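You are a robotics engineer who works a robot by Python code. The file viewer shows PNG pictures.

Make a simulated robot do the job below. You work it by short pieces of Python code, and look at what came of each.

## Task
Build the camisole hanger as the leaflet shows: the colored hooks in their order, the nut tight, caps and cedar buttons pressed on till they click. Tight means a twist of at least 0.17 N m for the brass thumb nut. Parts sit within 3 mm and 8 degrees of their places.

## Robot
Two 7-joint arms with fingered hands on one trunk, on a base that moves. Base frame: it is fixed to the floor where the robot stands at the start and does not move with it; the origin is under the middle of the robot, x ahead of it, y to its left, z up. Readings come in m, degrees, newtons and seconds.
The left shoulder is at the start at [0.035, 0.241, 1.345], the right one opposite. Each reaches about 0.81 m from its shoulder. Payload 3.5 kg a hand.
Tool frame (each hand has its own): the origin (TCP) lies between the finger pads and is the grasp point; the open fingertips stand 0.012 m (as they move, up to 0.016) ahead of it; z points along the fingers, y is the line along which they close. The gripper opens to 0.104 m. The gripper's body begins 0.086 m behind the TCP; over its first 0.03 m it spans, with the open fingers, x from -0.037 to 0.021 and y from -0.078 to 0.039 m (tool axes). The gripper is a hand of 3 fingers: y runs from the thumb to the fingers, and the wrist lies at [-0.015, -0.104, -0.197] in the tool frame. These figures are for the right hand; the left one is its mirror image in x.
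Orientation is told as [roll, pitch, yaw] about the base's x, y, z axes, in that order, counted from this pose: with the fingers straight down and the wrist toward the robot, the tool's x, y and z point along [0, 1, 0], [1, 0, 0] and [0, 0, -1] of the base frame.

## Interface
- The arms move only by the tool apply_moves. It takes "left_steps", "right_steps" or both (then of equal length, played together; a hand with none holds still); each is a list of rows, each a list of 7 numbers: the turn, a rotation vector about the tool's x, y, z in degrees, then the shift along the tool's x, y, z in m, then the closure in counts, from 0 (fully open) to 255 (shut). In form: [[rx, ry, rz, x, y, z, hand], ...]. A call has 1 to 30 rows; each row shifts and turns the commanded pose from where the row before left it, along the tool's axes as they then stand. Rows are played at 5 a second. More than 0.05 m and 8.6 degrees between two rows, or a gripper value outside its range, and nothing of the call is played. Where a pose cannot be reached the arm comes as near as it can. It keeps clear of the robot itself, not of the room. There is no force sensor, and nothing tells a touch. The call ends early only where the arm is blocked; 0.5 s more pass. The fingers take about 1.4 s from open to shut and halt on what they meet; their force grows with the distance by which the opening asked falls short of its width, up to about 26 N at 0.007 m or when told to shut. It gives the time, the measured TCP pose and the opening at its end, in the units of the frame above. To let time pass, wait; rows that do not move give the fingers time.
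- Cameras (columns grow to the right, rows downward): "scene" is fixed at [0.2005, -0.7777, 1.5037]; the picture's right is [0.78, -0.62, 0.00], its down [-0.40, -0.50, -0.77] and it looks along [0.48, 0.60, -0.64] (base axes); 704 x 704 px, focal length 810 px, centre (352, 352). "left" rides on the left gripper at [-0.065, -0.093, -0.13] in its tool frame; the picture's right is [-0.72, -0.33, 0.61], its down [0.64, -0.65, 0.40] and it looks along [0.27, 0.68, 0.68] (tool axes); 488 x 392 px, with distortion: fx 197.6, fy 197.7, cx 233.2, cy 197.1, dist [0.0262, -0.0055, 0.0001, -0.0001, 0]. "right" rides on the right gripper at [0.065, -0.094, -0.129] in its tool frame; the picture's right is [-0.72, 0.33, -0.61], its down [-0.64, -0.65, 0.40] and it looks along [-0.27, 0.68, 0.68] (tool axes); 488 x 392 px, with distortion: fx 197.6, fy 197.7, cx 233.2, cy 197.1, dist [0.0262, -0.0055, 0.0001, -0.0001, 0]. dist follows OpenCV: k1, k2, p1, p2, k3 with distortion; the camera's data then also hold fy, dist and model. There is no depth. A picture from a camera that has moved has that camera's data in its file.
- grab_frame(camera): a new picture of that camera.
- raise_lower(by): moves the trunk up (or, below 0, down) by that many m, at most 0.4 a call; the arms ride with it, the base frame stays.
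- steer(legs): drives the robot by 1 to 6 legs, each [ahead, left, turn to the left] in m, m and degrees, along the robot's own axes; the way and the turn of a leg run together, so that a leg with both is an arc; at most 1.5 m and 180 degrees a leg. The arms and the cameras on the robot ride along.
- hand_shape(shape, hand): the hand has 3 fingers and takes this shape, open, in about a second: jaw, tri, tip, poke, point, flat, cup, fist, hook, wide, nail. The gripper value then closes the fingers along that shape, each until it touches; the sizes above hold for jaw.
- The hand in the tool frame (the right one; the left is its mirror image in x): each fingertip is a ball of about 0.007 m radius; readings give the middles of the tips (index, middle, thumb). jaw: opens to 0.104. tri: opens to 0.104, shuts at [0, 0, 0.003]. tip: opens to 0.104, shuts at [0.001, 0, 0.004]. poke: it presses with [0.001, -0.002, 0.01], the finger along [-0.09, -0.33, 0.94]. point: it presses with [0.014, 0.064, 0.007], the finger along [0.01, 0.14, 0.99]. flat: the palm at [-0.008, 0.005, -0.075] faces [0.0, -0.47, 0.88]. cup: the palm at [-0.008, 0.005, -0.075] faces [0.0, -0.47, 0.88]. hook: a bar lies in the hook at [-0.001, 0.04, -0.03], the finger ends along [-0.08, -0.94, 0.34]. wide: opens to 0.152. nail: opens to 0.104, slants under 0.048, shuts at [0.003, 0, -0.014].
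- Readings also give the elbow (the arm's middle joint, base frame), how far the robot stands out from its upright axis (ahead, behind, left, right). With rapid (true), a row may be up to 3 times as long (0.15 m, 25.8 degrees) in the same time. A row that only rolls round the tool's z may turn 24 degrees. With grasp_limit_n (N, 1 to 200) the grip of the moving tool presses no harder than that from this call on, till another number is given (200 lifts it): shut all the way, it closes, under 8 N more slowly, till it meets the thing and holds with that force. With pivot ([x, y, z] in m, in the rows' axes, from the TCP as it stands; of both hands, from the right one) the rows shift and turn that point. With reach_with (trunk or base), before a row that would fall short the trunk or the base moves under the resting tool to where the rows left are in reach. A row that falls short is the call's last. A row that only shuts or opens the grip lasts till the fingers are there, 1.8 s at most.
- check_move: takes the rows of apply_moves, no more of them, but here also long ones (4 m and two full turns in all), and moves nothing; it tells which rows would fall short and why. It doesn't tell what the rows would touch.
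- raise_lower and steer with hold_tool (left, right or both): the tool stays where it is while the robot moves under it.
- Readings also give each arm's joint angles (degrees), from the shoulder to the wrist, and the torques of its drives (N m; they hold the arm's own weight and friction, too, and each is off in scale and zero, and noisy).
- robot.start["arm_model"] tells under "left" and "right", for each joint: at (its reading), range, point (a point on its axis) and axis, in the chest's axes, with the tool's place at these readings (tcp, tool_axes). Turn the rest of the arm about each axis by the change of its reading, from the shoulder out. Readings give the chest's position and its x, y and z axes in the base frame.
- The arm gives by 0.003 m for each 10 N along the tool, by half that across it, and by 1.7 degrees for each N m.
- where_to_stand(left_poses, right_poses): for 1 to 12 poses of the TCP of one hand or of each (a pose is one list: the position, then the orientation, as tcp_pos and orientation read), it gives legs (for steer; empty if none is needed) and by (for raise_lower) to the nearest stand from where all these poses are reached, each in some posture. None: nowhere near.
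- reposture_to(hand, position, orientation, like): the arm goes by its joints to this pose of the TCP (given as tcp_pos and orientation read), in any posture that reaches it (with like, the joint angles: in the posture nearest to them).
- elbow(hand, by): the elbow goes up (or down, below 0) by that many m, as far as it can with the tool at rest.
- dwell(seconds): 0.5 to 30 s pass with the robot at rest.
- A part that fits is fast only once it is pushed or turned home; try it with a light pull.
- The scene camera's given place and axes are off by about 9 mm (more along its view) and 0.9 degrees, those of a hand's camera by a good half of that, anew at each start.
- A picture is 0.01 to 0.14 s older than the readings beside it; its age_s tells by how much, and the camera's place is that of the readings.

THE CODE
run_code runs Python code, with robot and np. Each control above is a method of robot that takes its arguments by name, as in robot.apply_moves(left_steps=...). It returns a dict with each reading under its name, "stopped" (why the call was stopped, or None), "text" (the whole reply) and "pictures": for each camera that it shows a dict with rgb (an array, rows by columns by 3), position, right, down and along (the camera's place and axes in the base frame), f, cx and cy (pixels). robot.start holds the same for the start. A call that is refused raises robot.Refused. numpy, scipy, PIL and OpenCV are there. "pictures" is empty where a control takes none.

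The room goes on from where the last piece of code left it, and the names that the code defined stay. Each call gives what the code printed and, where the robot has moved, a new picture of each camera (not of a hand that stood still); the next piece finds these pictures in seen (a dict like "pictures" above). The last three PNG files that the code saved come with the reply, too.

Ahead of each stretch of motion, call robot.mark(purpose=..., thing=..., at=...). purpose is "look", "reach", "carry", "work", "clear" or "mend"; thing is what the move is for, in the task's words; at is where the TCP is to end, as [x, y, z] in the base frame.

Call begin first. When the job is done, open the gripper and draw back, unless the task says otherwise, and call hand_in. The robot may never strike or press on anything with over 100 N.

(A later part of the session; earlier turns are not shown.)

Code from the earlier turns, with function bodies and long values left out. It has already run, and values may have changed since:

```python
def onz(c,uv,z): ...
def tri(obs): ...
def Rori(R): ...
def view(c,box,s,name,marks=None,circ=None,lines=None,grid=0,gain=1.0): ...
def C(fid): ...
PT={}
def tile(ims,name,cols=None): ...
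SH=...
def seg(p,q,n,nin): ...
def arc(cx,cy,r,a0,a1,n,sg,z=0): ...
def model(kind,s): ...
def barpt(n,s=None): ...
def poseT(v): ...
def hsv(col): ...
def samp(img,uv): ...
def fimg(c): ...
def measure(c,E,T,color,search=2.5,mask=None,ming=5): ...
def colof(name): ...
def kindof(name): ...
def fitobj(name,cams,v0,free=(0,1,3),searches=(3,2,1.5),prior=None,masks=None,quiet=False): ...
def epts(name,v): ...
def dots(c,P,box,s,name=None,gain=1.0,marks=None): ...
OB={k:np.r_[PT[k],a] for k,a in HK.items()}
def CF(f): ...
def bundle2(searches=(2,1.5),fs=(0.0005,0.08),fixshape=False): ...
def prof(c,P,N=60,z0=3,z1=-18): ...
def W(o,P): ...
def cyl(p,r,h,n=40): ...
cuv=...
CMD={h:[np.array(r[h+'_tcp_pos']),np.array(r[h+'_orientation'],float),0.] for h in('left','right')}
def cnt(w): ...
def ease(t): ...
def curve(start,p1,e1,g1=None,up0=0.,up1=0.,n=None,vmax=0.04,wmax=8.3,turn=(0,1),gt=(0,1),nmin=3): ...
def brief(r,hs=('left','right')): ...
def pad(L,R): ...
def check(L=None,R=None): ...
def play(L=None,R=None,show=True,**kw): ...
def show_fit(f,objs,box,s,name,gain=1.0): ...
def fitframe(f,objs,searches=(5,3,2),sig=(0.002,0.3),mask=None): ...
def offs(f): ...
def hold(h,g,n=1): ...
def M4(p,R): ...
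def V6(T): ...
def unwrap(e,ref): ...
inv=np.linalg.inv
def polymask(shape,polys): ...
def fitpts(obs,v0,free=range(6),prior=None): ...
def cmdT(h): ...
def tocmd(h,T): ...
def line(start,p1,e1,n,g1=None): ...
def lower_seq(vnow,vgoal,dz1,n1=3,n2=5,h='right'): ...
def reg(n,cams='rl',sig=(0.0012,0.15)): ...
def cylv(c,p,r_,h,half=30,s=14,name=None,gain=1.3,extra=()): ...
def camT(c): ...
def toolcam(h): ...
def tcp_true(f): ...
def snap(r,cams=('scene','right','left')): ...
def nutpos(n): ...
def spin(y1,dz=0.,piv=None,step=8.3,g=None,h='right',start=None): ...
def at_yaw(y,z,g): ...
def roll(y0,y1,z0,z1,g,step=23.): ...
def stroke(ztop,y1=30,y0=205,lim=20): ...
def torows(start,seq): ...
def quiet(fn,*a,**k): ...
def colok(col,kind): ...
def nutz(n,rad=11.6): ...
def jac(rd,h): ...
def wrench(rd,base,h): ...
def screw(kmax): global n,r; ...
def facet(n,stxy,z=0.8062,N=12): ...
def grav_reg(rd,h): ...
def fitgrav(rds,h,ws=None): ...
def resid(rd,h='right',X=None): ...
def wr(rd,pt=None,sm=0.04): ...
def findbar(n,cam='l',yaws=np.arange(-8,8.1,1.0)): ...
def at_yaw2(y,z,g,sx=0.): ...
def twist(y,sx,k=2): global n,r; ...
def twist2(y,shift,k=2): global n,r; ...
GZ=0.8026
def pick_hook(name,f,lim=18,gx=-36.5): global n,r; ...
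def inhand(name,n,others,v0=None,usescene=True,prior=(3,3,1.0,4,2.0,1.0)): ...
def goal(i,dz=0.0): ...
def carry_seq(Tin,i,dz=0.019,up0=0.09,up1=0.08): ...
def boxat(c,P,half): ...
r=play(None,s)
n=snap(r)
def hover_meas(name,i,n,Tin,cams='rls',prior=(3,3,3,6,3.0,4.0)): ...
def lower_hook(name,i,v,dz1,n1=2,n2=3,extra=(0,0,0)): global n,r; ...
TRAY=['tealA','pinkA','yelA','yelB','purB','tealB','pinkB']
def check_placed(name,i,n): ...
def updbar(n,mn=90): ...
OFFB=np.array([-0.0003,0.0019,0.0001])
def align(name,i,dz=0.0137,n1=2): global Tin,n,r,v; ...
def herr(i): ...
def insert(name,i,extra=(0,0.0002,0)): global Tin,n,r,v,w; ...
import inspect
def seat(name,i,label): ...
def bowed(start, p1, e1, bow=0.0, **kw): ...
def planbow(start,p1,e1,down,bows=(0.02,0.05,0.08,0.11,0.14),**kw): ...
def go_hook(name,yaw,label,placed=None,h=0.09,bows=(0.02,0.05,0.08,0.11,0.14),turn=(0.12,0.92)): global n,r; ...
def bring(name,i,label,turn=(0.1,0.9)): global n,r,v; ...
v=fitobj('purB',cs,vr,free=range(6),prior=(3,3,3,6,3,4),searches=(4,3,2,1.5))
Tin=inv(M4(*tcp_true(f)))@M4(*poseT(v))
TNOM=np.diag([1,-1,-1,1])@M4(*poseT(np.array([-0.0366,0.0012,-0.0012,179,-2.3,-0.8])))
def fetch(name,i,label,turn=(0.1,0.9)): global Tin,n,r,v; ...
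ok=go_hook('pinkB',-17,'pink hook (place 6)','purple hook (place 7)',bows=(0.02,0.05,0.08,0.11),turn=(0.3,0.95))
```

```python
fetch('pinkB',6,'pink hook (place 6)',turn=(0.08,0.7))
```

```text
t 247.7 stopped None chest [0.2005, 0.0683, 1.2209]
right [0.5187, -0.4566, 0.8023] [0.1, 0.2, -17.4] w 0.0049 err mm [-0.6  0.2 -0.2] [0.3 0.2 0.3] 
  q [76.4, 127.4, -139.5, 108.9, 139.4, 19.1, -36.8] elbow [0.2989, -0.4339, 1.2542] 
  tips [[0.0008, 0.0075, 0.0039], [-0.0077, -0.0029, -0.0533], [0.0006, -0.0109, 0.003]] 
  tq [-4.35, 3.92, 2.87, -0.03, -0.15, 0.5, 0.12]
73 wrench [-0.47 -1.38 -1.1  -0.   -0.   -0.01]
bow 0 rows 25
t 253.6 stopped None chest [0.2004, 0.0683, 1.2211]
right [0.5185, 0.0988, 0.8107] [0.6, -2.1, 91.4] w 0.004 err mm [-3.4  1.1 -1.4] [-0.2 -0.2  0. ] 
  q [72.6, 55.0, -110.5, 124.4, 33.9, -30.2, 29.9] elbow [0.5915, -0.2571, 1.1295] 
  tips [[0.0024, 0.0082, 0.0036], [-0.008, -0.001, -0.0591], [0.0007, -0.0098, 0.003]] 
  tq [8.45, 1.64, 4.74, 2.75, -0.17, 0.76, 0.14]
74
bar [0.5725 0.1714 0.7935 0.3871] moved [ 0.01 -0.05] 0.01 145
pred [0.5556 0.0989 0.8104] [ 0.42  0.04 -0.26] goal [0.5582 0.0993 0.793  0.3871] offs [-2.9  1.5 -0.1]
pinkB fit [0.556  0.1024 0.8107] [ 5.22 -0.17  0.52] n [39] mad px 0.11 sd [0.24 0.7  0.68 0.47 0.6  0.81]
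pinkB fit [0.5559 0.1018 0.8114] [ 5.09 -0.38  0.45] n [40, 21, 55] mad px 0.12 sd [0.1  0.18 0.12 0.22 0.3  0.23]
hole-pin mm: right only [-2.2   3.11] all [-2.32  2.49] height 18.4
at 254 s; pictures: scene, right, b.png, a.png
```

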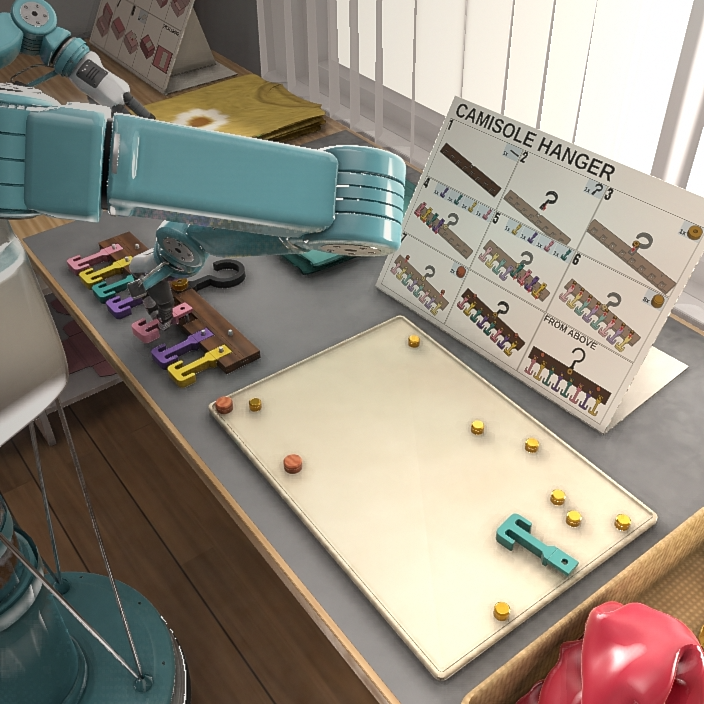

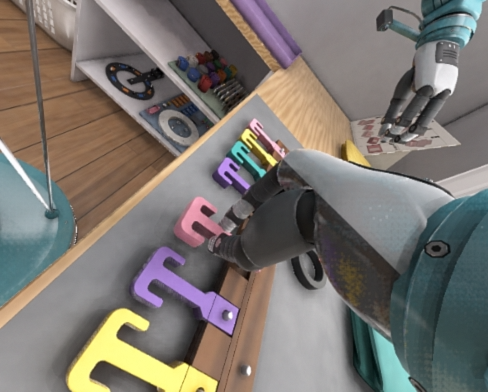

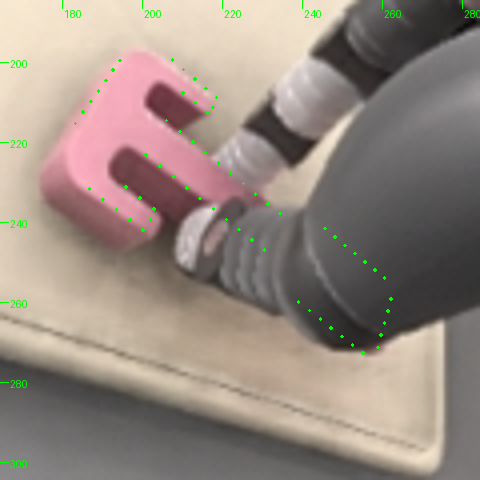

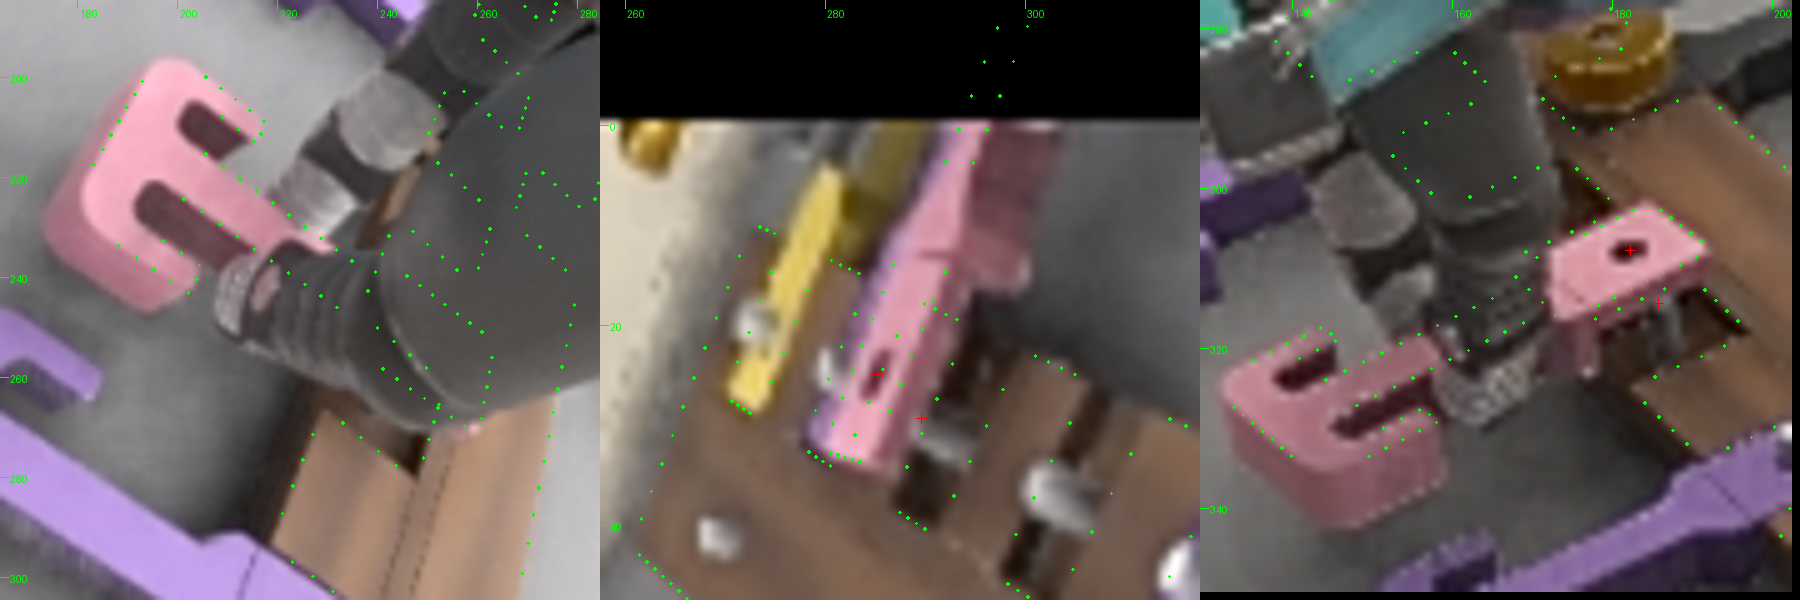

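```python
seat('pinkB',6,'pink hook (place 6)')
```

```text
75 [[0.0024, 0.0082, 0.0036], [-0.008, -0.001, -0.0591], [0.0007, -0.0098, 0.003]] 0.004 [ 0.08 -0.82 -0.55  0.   -0.   -0.01]
bar [0.5726 0.1714 0.7935 0.3918] moved [0.02 0.  ] 0.0 150
pred [0.5585 0.098  0.8066] [0.47 0.16 0.06] goal [0.5582 0.0993 0.793  0.3918] offs [-2.6  0.4 -0.2]
pinkB fit [0.5585 0.0981 0.8065] [ 0.45 -0.06  0.03] n [39] mad px 0.09 sd [0.25 0.63 0.61 0.45 0.56 0.73]
pinkB fit [0.5583 0.0981 0.8066] [0.75 0.04 0.34] n [39, 23, 54] mad px 0.08 sd [0.09 0.17 0.11 0.22 0.28 0.21]
hole-pin mm: right only [ 0.25 -1.16] all [ 0.04 -1.13] height 13.6
76 [-0.05  0.55  1.01  0.    0.   -0.03]
pred [0.5581 0.0999 0.8007] [0.34 0.08 0.37] goal [0.5582 0.0992 0.793  0.4036] offs [-2.7  0.9 -0.8]
pinkB fit [0.558  0.0997 0.8007] [0.17 0.08 0.5 ] n [39] mad px 0.05 sd [0.25 0.63 0.61 0.44 0.55 0.73]
pinkB fit [0.558  0.0998 0.8009] [0.24 0.23 0.26] n [39, 23, 53] mad px 0.09 sd [0.08 0.17 0.11 0.22 0.28 0.22]
hole-pin mm: right only [-0.2   0.44] all [-0.28  0.55] height 7.9
t 256.0 stopped None chest [0.2004, 0.0683, 1.2211]
right [0.5229, 0.0989, 0.794] [-0.2, -2.5, 86.5] w 0.004 err mm [-1.2  0.1  0. ] [ 0.   0.1 -0. ] 
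  q [64.8, 54.5, -105.5, 122.8, 24.6, -33.0, 37.2] elbow [0.581, -0.2621, 1.1082] 
  tips [[0.0024, 0.0082, 0.0036], [-0.008, -0.001, -0.0591], [0.0007, -0.0098, 0.003]] 
  tq [8.28, 2.31, 4.42, 3.39, -0.1, 0.57, 0.07]
77 wrench [ 0.26 -1.45 -0.67  0.    0.    0.08]
pinkB fit [0.5587 0.0995 0.7935] [ 0.39 -0.07 -0.07] n [39, 22, 53] mad px 0.1 sd [0.09 0.17 0.12 0.22 0.29 0.22]
seated err mm [0.48 0.29 0.5 ] [-0.02 -0.07 -0.07]
seated True
at 256 s; pictures: scene, right, a.png
```

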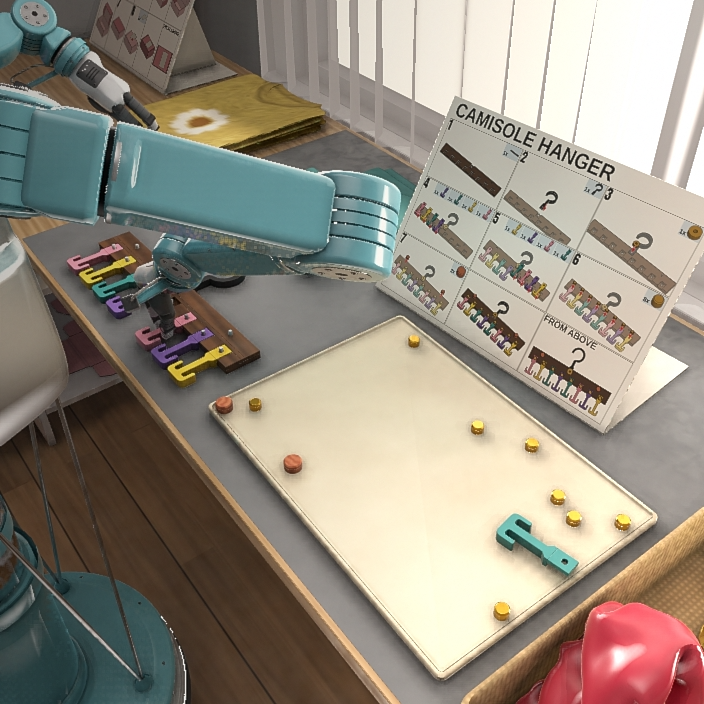

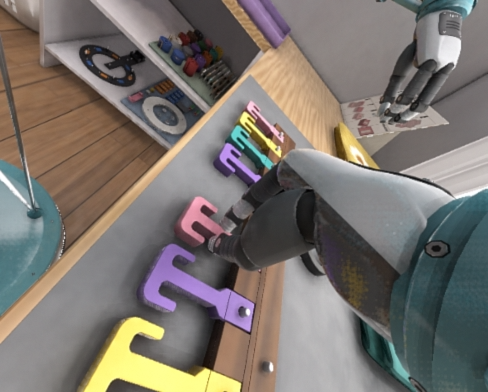

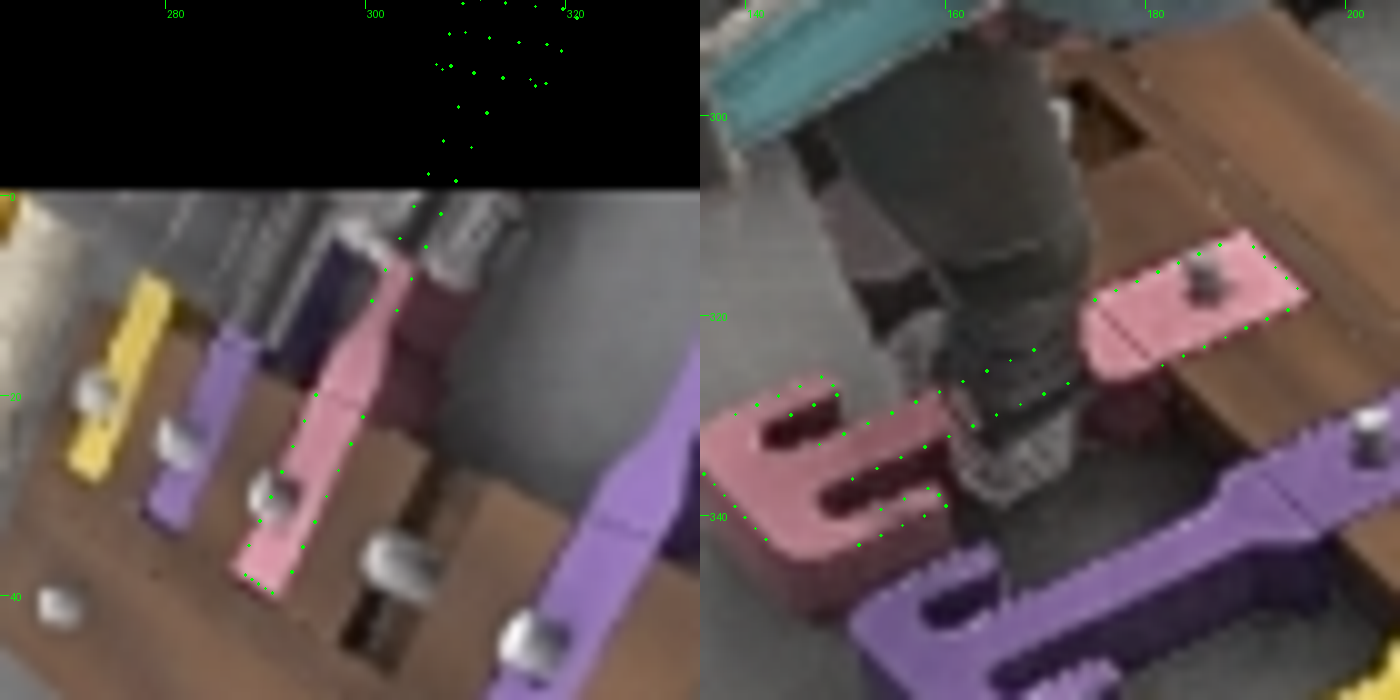

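```python
ims=[view(C('r72'),(250,20,488,392),2.5,None,grid=20,gain=1.2),view(C('r66'),(60,0,340,200),3.5,None,grid=20,gain=1.2)]
tile(ims,'a.png')
view(C('s77'),(430,480,704,704),3.5,'b.png',grid=20,gain=1.2)
```

```text
at 256 s; pictures: a.png, b.png
```

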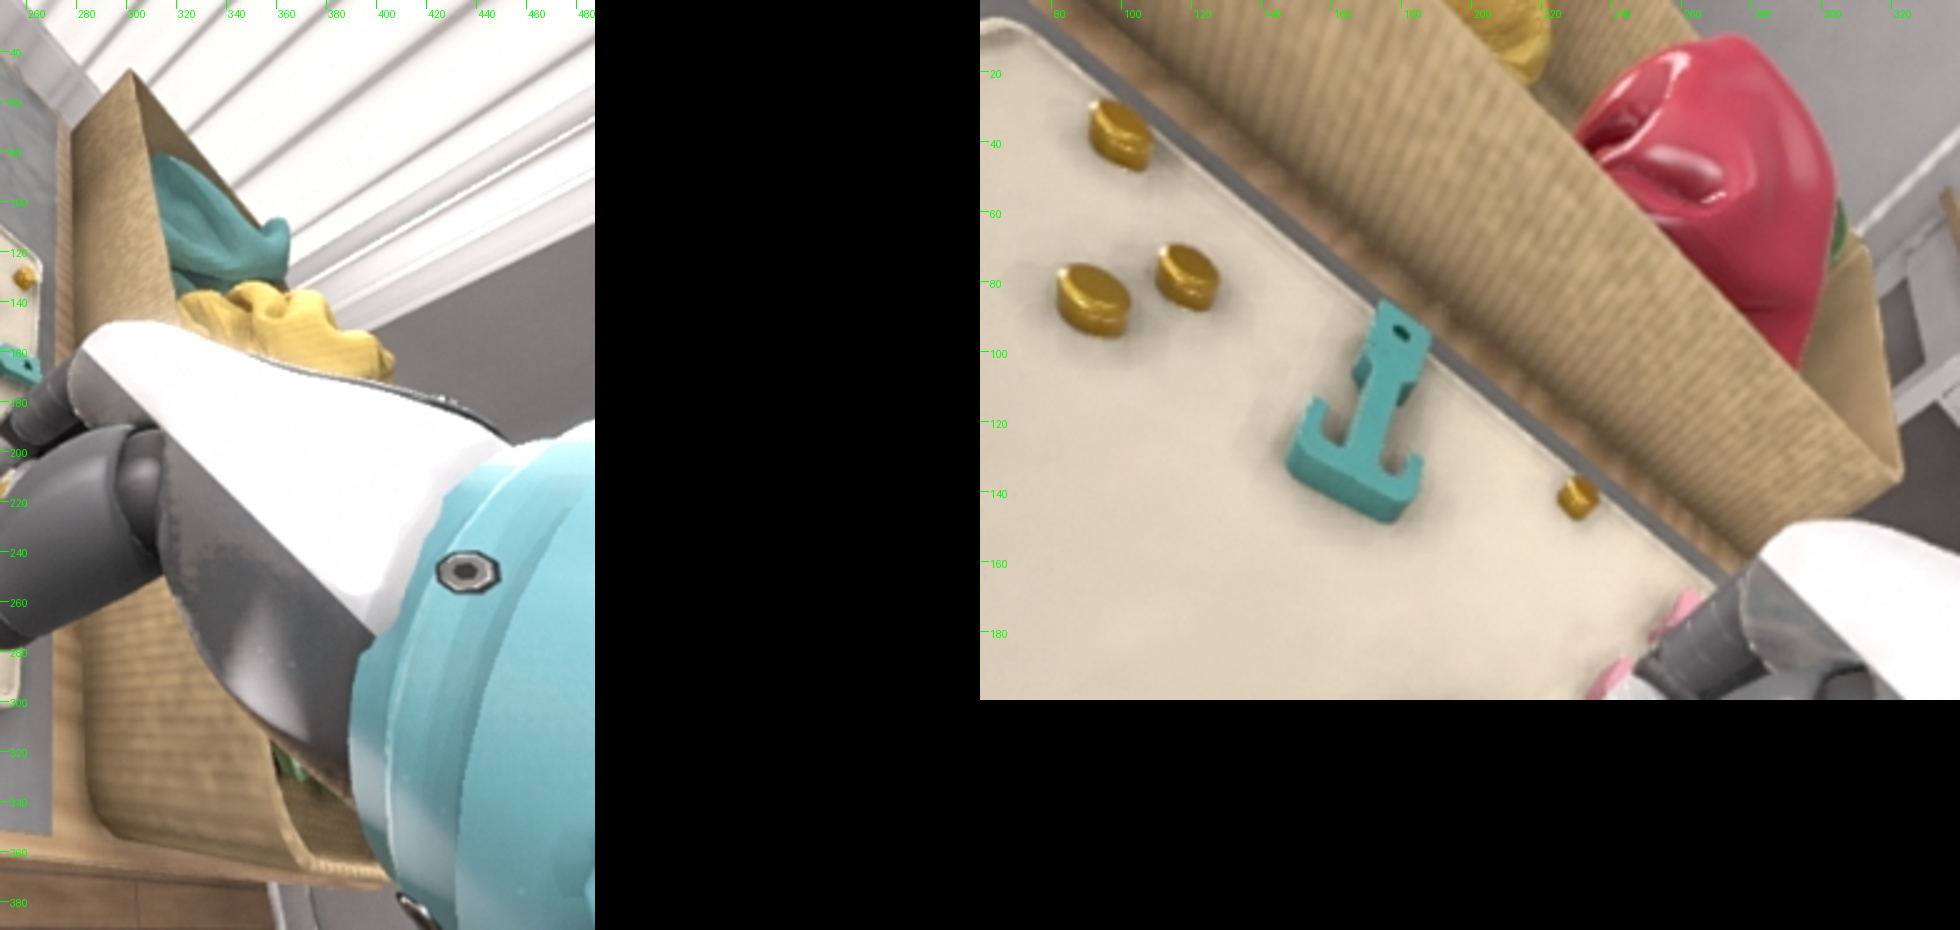

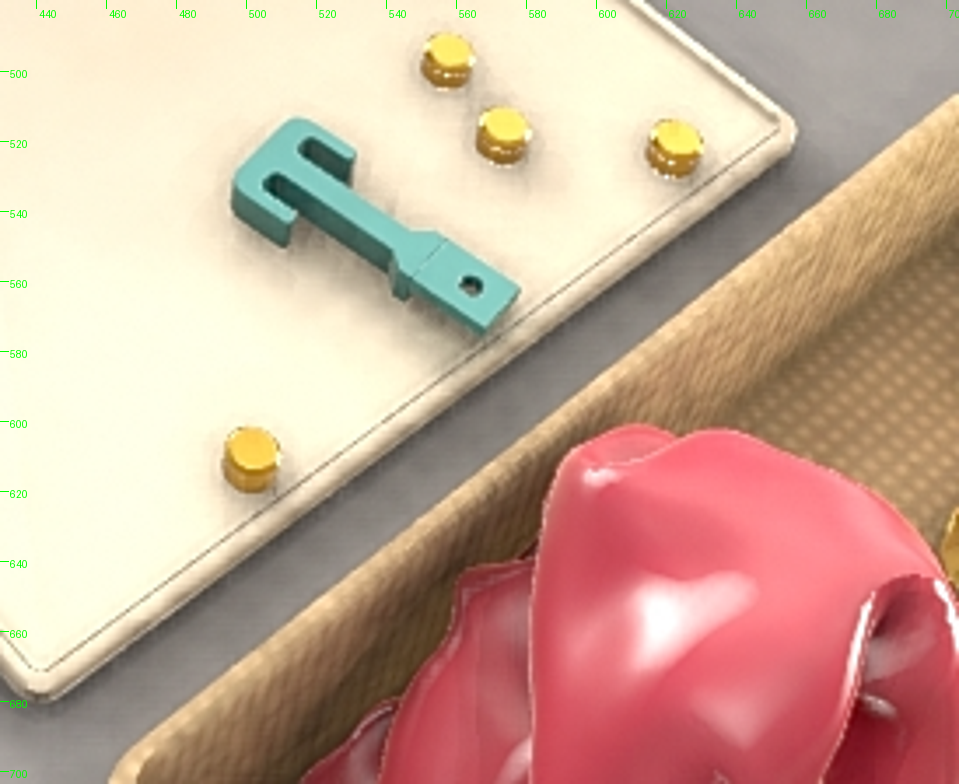

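```python
cs_=C('s77'); cr_=CF('r66')
for z in (0.85,0.87,0.89,0.91,0.93):
    a=onz(cs_,np.array([[464,696],[703,507.]]),z); b=onz(cr_,np.array([[215,25],[318,131.]]),z)
    print(z,a[:,:2].round(3).tolist(),b[:,:2].round(3).tolist())
print('bottom',onz(cr_,np.array([[97,3],[278,155.]]),0.779).round(3))
print(tri([(cs_,np.array([612,601.])),(cr_,np.array([270,10.]))]))
```

```text
0.85 [[0.458, -0.577], [0.789, -0.584]] [[0.668, -0.633], [0.428, -0.633]]
0.87 [[0.45, -0.584], [0.77, -0.59]] [[0.665, -0.571], [0.467, -0.571]]
0.89 [[0.441, -0.59], [0.752, -0.596]] [[0.661, -0.509], [0.506, -0.509]]
0.91 [[0.433, -0.596], [0.734, -0.602]] [[0.658, -0.447], [0.545, -0.447]]
0.93 [[0.425, -0.603], [0.716, -0.608]] [[0.655, -0.385], [0.584, -0.385]]
bottom [[ 0.795 -0.599  0.779]
 [ 0.458 -0.597  0.779]]
(array([ 0.60959073, -0.61166796,  0.90409691]), [array([ 13.2, -11.3]), array([ 2.3, 15.6])])
at 256 s; pictures: none, as the robot has not moved
```

```python
ok=go_hook('tealB',8,'teal hook (place 5)','pink hook (place 6)',bows=(0.02,0.05,0.08),turn=(0.3,0.95))
if ok:
    updbar(n); check_placed('pinkB',6,n)
    print(OB['tealB'])
    dots(CF('r%d'%n),epts('tealB',OB['tealB']),(150,150,320,320),6,'a.png',gain=1.2)
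```

```text
bow 0.02 rows 27
t 263.4 stopped None chest [0.2002, 0.0688, 1.2218]
right [0.6534, -0.4857, 0.826] [0.0, 0.0, 8.5] w 0.0226 err mm [-1.6  0.9 -1. ] [0.  0.  0.2] 
  q [104.3, 121.5, -131.4, 79.6, 126.0, -23.7, -49.0] elbow [0.3376, -0.4361, 1.1824] 
  tips [[-0.0004, 0.0177, 0.0044], [-0.0089, -0.0043, -0.0466], [-0.0001, -0.0195, 0.0022]] 
  tq [-2.49, -2.11, 5.36, -0.13, 0.21, 0.51, 0.14]
78
r78 frame corr cam [ 0.1  -0.18 -1.02  0.04  0.03 -0.01] world mm [-0.59  0.23  0.83] n 35 mad 0.19
offs (array([-0.00203056,  0.00100216,  0.00021602]), array([-0.00071041, -0.06149854,  0.13332047]))
tealB fit [ 0.6592 -0.5214  0.8009] [-81.95] n [35] mad px 0.17 sd [0.46 0.28 0.46]
bar hidden in scene 0
pinkB fit [0.5586 0.099  0.7937] [-0.05 -0.96 -0.75] n [25, 0] mad px 0.04 sd [0.22 2.73 1.31 1.9  0.89 1.03]
placed 6 err mm [ 0.37 -0.23  0.67] [-0.45 -0.96 -0.75]
[  0.65950366  -0.52148662   0.80090432 -81.66312441]
at 263 s; pictures: scene, right, a.png
```

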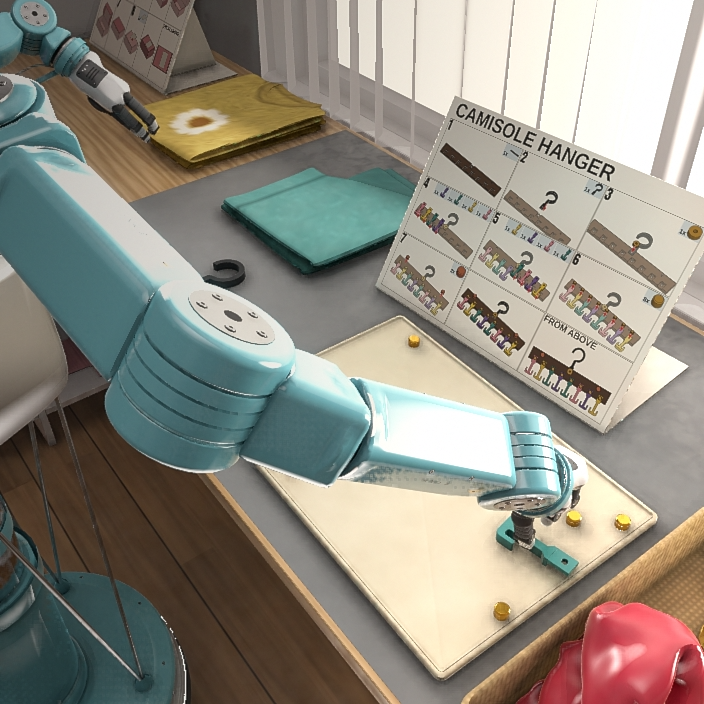

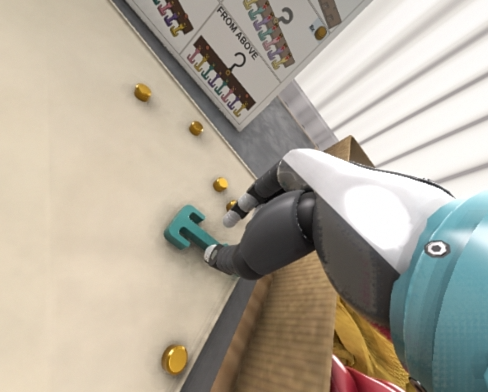

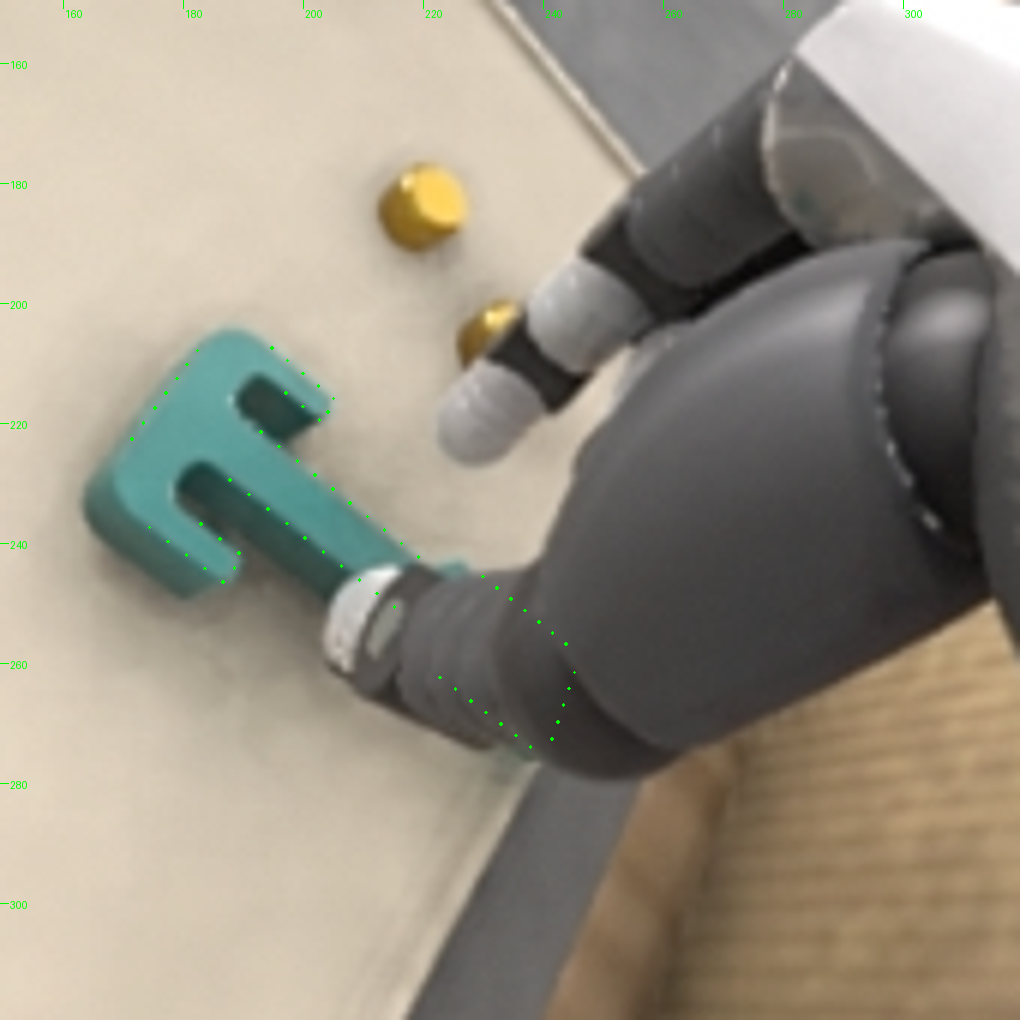

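```python
HOV=0.021
def bring(name,i,label,turn=(0.1,0.9)):
    global r,n,v
    T=M4(*poseT(goal(i,HOV)))@inv(Tin); e=unwrap(Rori(T[:3,:3]),90)
    s=planbow(CMD['right'],T[:3,3]-OFFB+[0.001,0,0],e,0.021,bows=(0,0.03,0.06,0.09,0.12),up0=0.09,up1=0.08,turn=turn,nmin=12,vmax=0.045)
    if s is None: return
    robot.mark(purpose='carry',thing=label,at=s[-1][0].round(4).tolist())
    r=play(None,s); n=snap(r); print(n); updbar(n)
    v=hover_meas(name,i,n,Tin)
fetch('tealB',5,'teal hook (place 5)',turn=(0.1,0.75))
```

```text
t 266.0 stopped None chest [0.2002, 0.0687, 1.2218]
right [0.6549, -0.4848, 0.8027] [0.0, 0.0, 8.5] w 0.006 err mm [-1.6  1.3  0.3] [ 0.  -0.   0.3] 
  q [111.7, 121.0, -138.3, 75.8, 126.7, -23.3, -52.1] elbow [0.3427, -0.435, 1.1648] 
  tips [[0.0017, 0.0091, 0.0041], [-0.0086, -0.0034, -0.0521], [-0.0004, -0.0094, 0.0039]] 
  tq [-2.16, -3.11, 5.2, 0.08, 0.19, 0.37, 0.13]
79 wrench [ 0.05 -1.33 -0.88 -0.   -0.01 -0.02]
bow 0 rows 29
t 272.3 stopped None chest [0.1993, 0.0682, 1.2219]
right [0.5209, 0.1474, 0.8145] [0.8, -2.3, 91.3] w 0.0061 err mm [-1.7  1.8 -1.1] [-0.   0.  -0.1] 
  q [71.7, 46.5, -106.2, 119.4, 37.0, -34.0, 30.9] elbow [0.6027, -0.2162, 1.1143] 
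  tips [[0.0027, 0.0089, 0.0042], [-0.0092, -0.0025, -0.0591], [0.0022, -0.0086, 0.0009]] 
  tq [9.51, 1.51, 4.9, 2.6, -0.07, 0.72, 0.09]
80
bar [0.5725 0.1713 0.7935 0.3641] moved [ 0.01 -0.07] -0.04 135
pred [0.5565 0.1459 0.814 ] [ 0.24  0.1  -0.03] goal [0.5579 0.1472 0.793  0.3641] offs [-2.7  0.6  0.1]
tealB fit [0.5554 0.1481 0.8137] [ 0.87 -1.25  1.24] n [34] mad px 0.12 sd [0.24 0.83 0.71 0.55 0.64 0.95]
tealB fit [0.5553 0.1479 0.8137] [ 0.89 -1.41  1.49] n [35, 20, 41] mad px 0.11 sd [0.1  0.17 0.11 0.24 0.32 0.24]
hole-pin mm: right only [-2.51  0.87] all [-2.71  0.59] height 20.7
at 272 s; pictures: scene, right, b.png, a.png
```

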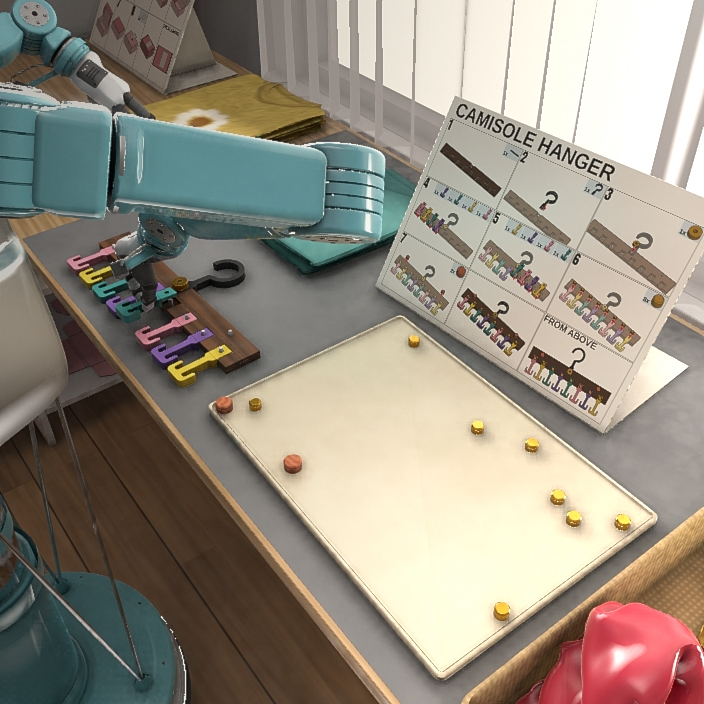

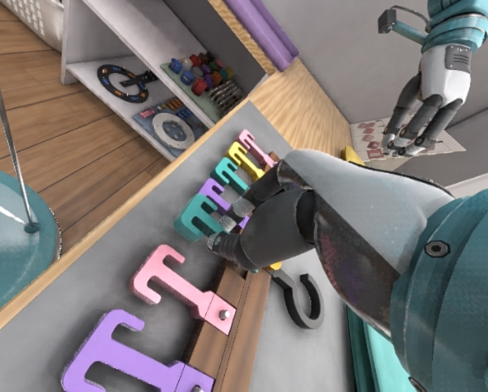

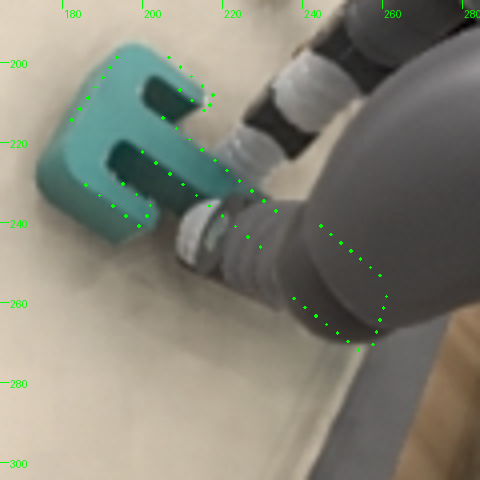

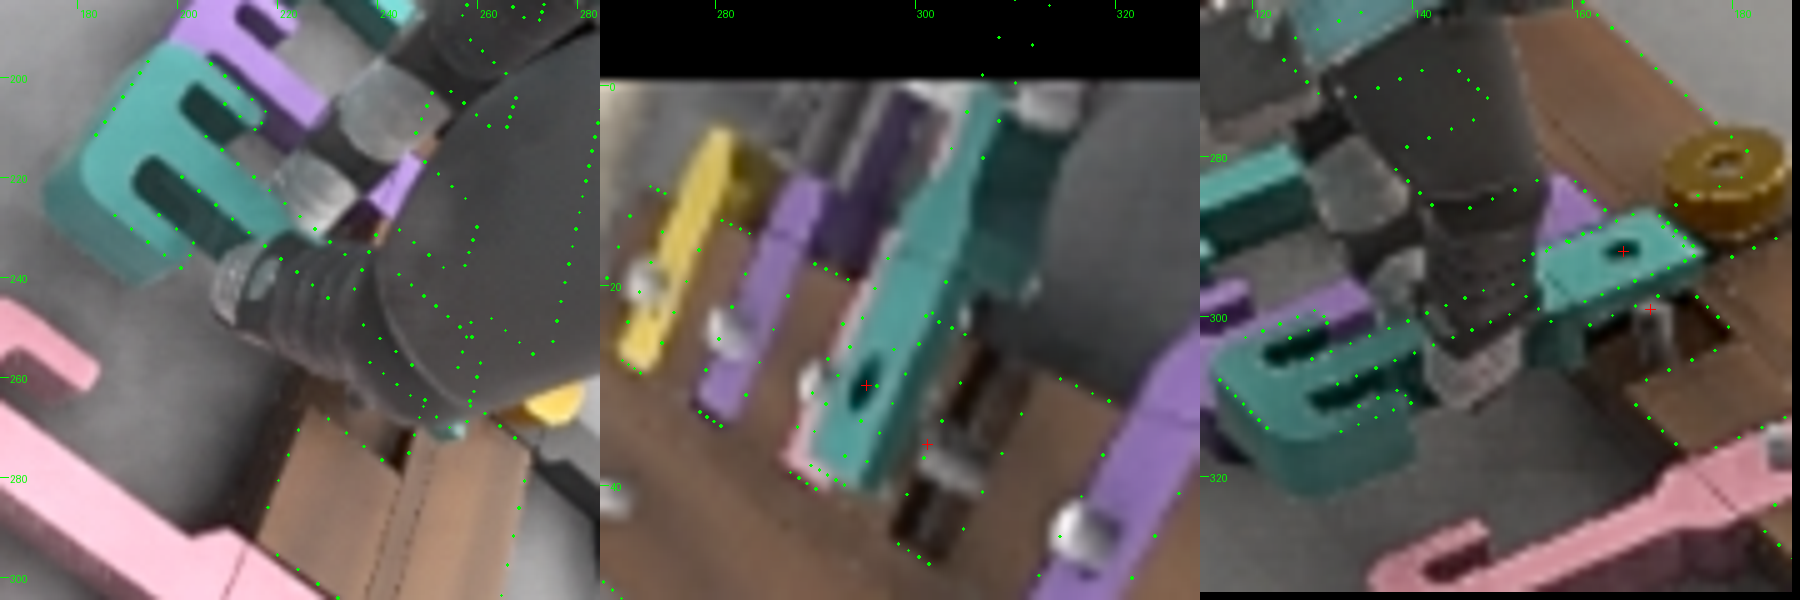

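```python
seat('tealB',5,'teal hook (place 5)')
```

```text
81 [[0.0027, 0.0089, 0.0042], [-0.0092, -0.0025, -0.0591], [0.0022, -0.0086, 0.0009]] 0.0061 [-0.   -0.71 -0.76  0.    0.   -0.05]
bar [0.5725 0.1713 0.7935 0.3779] moved [ 0.   -0.03] 0.01 133
pred [0.5575 0.1478 0.8074] [0.48 0.15 0.14] goal [0.5579 0.1472 0.793  0.3779] offs [-3.1  1.2  0.8]
tealB fit [0.5574 0.1477 0.8072] [ 0.62 -0.25  0.59] n [35] mad px 0.11 sd [0.26 0.81 0.66 0.52 0.65 0.92]
tealB fit [0.5574 0.1478 0.8076] [ 0.79 -0.05  0.27] n [35, 21, 43] mad px 0.08 sd [0.09 0.16 0.11 0.24 0.35 0.23]
hole-pin mm: right only [-0.52  0.54] all [-0.53  0.65] height 14.6
82 [-0.13  1.06  1.63  0.    0.   -0.04]
pred [0.5579 0.1463 0.8009] [ 0.28 -0.36 -0.11] goal [0.5579 0.1471 0.793  0.414 ] offs [-3.1  0.2  0.1]
tealB fit [0.5578 0.1465 0.8006] [ 0.65 -0.36  0.23] n [34] mad px 0.1 sd [0.25 0.88 0.74 0.58 0.61 0.86]
tealB fit [0.558  0.1467 0.8009] [ 0.6  -0.42 -0.35] n [34, 22, 43] mad px 0.12 sd [0.09 0.18 0.12 0.26 0.33 0.25]
hole-pin mm: right only [-0.1  -0.58] all [ 0.15 -0.41] height 7.8
t 275.1 stopped None chest [0.1993, 0.0682, 1.2219]
right [0.5245, 0.1454, 0.7931] [-0.9, -4.4, 90.4] w 0.0057 err mm [-1.  -0.  -0.9] [ 0.2 -0.2  0. ] 
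  q [65.7, 46.7, -103.9, 116.9, 29.0, -31.9, 32.9] elbow [0.5906, -0.2254, 1.0946] 
  tips [[0.0027, 0.0089, 0.0042], [-0.0092, -0.0025, -0.0591], [0.0024, -0.0095, 0.003]] 
  tq [9.82, 0.96, 4.99, 3.11, -0.04, 0.51, 0.12]
83 wrench [ 0.06 -0.89 -0.34 -0.01  0.    0.01]
tealB fit [0.5584 0.1473 0.7935] [ 0.91  0.4  -0.16] n [35, 19, 45] mad px 0.07 sd [0.08 0.19 0.12 0.25 0.32 0.23]
seated err mm [0.57 0.3  0.54] [ 0.5   0.4  -0.16]
seated True
at 275 s; pictures: scene, right, a.png
```

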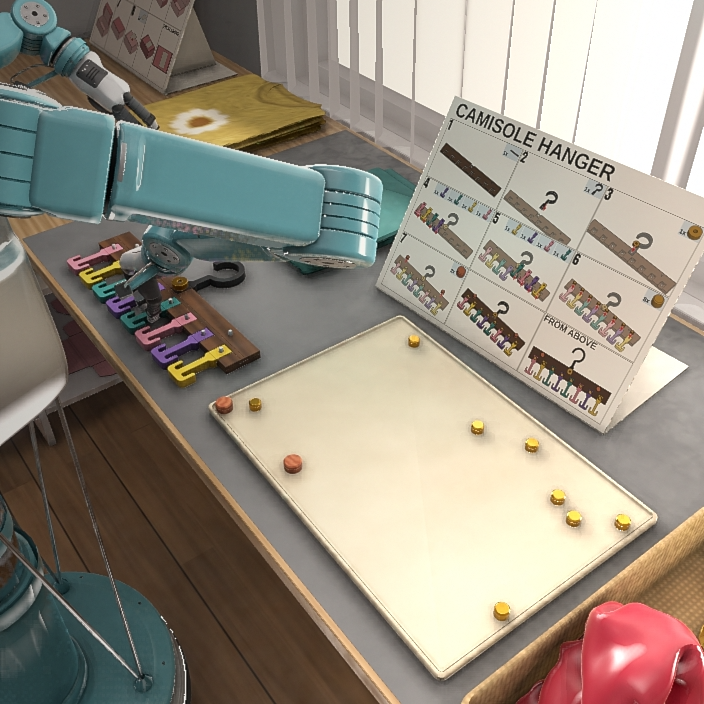

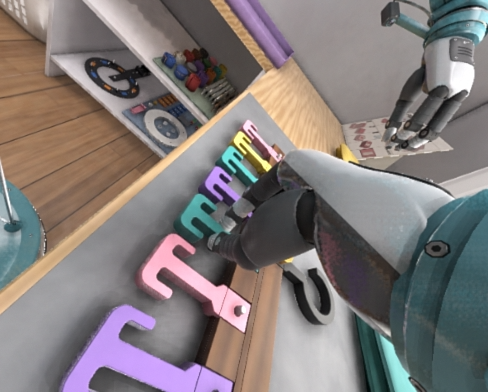

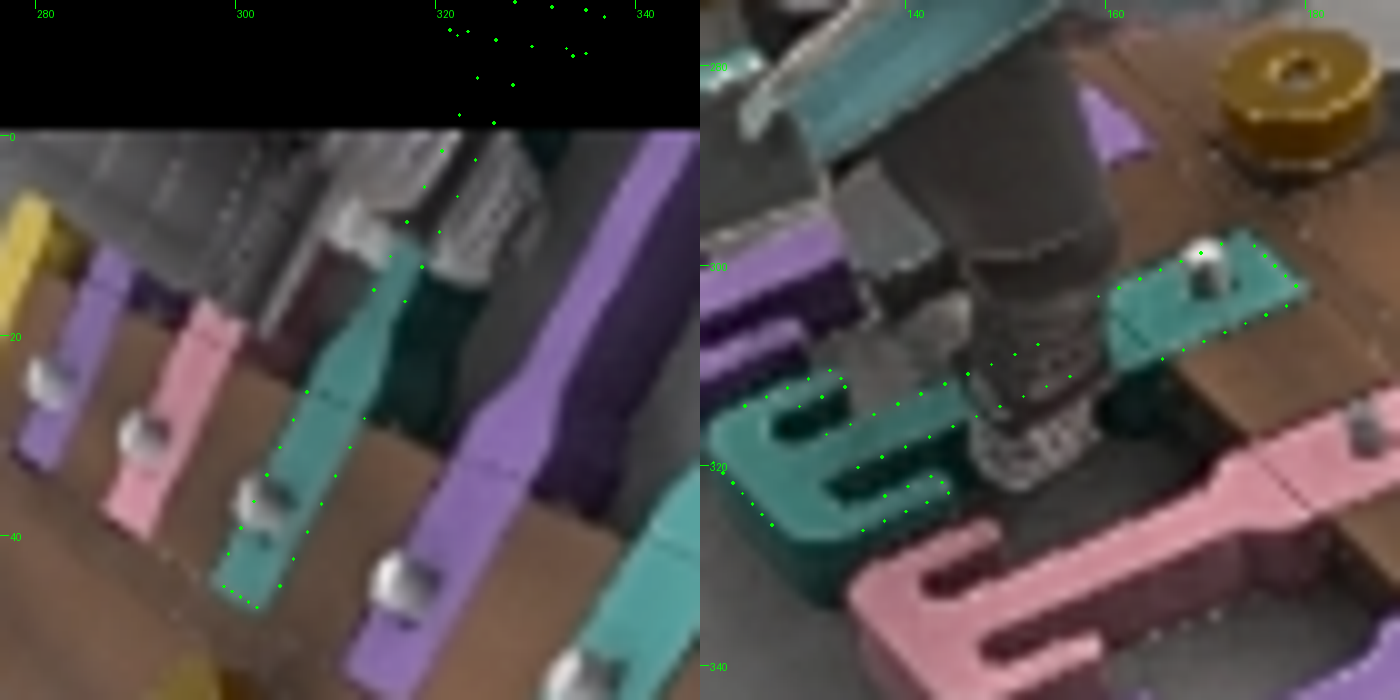

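```python
print(cuv); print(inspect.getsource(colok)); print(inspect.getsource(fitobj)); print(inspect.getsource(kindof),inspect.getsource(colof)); print(SH)
CAP={'c%d'%(k+1):onz(C('s83'),np.atleast_2d(u),0.7986)[0] for k,u in enumerate(cuv.values() if isinstance(cuv,dict) else cuv)}
print(CAP, PT['ced1'],PT['ced2'])
ims=[]
for f,k in [('r48','c3'),('r48','c4'),('r48','c5'),('r60','c3'),('r60','c4'),('r78','c8'),('r66','c5'),('r54','c2')]:
    ims.append(cylv(CF(f),CAP[k],0.008,0.010,half=22,s=10))
tile(ims,'a.png',4)
tile([cylv(CF('r65'),np.array(PT['ced1']),0.011,0.010,half=40,s=8),cylv(CF('r68'),np.array(PT['ced1']),0.011,0.010,half=40,s=8),cylv(C('s83'),np.array(PT['ced1']),0.011,0.010,half=20,s=16)],'b.png')
```

```text
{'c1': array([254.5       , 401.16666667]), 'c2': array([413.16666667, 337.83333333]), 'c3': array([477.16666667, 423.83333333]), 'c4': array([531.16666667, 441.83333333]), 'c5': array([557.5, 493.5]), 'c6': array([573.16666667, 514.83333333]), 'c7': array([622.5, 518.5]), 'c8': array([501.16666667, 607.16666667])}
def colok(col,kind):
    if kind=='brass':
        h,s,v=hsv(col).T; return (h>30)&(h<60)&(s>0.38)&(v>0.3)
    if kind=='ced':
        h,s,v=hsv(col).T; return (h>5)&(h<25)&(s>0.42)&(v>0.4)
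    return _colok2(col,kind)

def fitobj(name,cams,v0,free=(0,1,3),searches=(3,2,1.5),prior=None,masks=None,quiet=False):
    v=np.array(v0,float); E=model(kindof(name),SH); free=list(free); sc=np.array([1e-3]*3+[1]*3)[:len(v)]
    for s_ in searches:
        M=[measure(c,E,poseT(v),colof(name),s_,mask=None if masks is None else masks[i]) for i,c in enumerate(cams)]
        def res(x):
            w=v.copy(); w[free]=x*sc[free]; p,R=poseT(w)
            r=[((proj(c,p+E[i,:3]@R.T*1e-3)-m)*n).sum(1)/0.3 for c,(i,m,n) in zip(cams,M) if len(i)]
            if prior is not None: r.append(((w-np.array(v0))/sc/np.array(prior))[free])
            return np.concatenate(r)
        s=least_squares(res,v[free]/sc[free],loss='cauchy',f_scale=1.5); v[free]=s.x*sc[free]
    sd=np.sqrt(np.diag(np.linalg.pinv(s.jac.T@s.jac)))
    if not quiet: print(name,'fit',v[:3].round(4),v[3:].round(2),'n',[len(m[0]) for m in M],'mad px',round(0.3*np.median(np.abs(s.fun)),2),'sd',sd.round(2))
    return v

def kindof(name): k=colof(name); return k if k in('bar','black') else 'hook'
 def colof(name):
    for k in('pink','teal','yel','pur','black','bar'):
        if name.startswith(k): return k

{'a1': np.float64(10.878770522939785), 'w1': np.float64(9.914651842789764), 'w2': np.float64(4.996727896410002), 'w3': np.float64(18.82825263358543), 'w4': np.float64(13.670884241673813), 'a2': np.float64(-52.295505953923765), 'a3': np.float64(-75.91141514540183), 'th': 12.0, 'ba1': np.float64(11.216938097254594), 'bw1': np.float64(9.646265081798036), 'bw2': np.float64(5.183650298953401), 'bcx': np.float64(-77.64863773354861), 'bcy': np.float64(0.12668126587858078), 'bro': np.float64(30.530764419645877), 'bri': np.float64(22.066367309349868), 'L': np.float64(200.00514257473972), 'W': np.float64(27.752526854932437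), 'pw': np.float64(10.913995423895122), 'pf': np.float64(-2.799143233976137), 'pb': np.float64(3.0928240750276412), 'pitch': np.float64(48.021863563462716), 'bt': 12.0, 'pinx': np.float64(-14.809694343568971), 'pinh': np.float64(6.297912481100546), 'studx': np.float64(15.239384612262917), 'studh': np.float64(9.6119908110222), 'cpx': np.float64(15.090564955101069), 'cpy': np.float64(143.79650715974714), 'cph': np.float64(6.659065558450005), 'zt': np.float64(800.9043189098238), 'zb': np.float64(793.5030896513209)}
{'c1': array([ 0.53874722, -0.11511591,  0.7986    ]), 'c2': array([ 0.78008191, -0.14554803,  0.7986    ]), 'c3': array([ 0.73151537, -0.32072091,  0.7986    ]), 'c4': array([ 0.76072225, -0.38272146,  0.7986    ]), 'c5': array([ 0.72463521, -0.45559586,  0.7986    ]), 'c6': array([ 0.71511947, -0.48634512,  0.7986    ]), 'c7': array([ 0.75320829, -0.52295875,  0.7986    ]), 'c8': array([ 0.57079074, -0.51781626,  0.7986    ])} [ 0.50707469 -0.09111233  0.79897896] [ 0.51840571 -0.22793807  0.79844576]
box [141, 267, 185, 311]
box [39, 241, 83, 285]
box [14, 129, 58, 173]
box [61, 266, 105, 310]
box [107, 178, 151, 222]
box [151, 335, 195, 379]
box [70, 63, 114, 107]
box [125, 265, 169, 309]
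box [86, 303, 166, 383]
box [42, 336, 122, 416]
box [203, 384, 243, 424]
at 275 s; pictures: a.png, b.png
```

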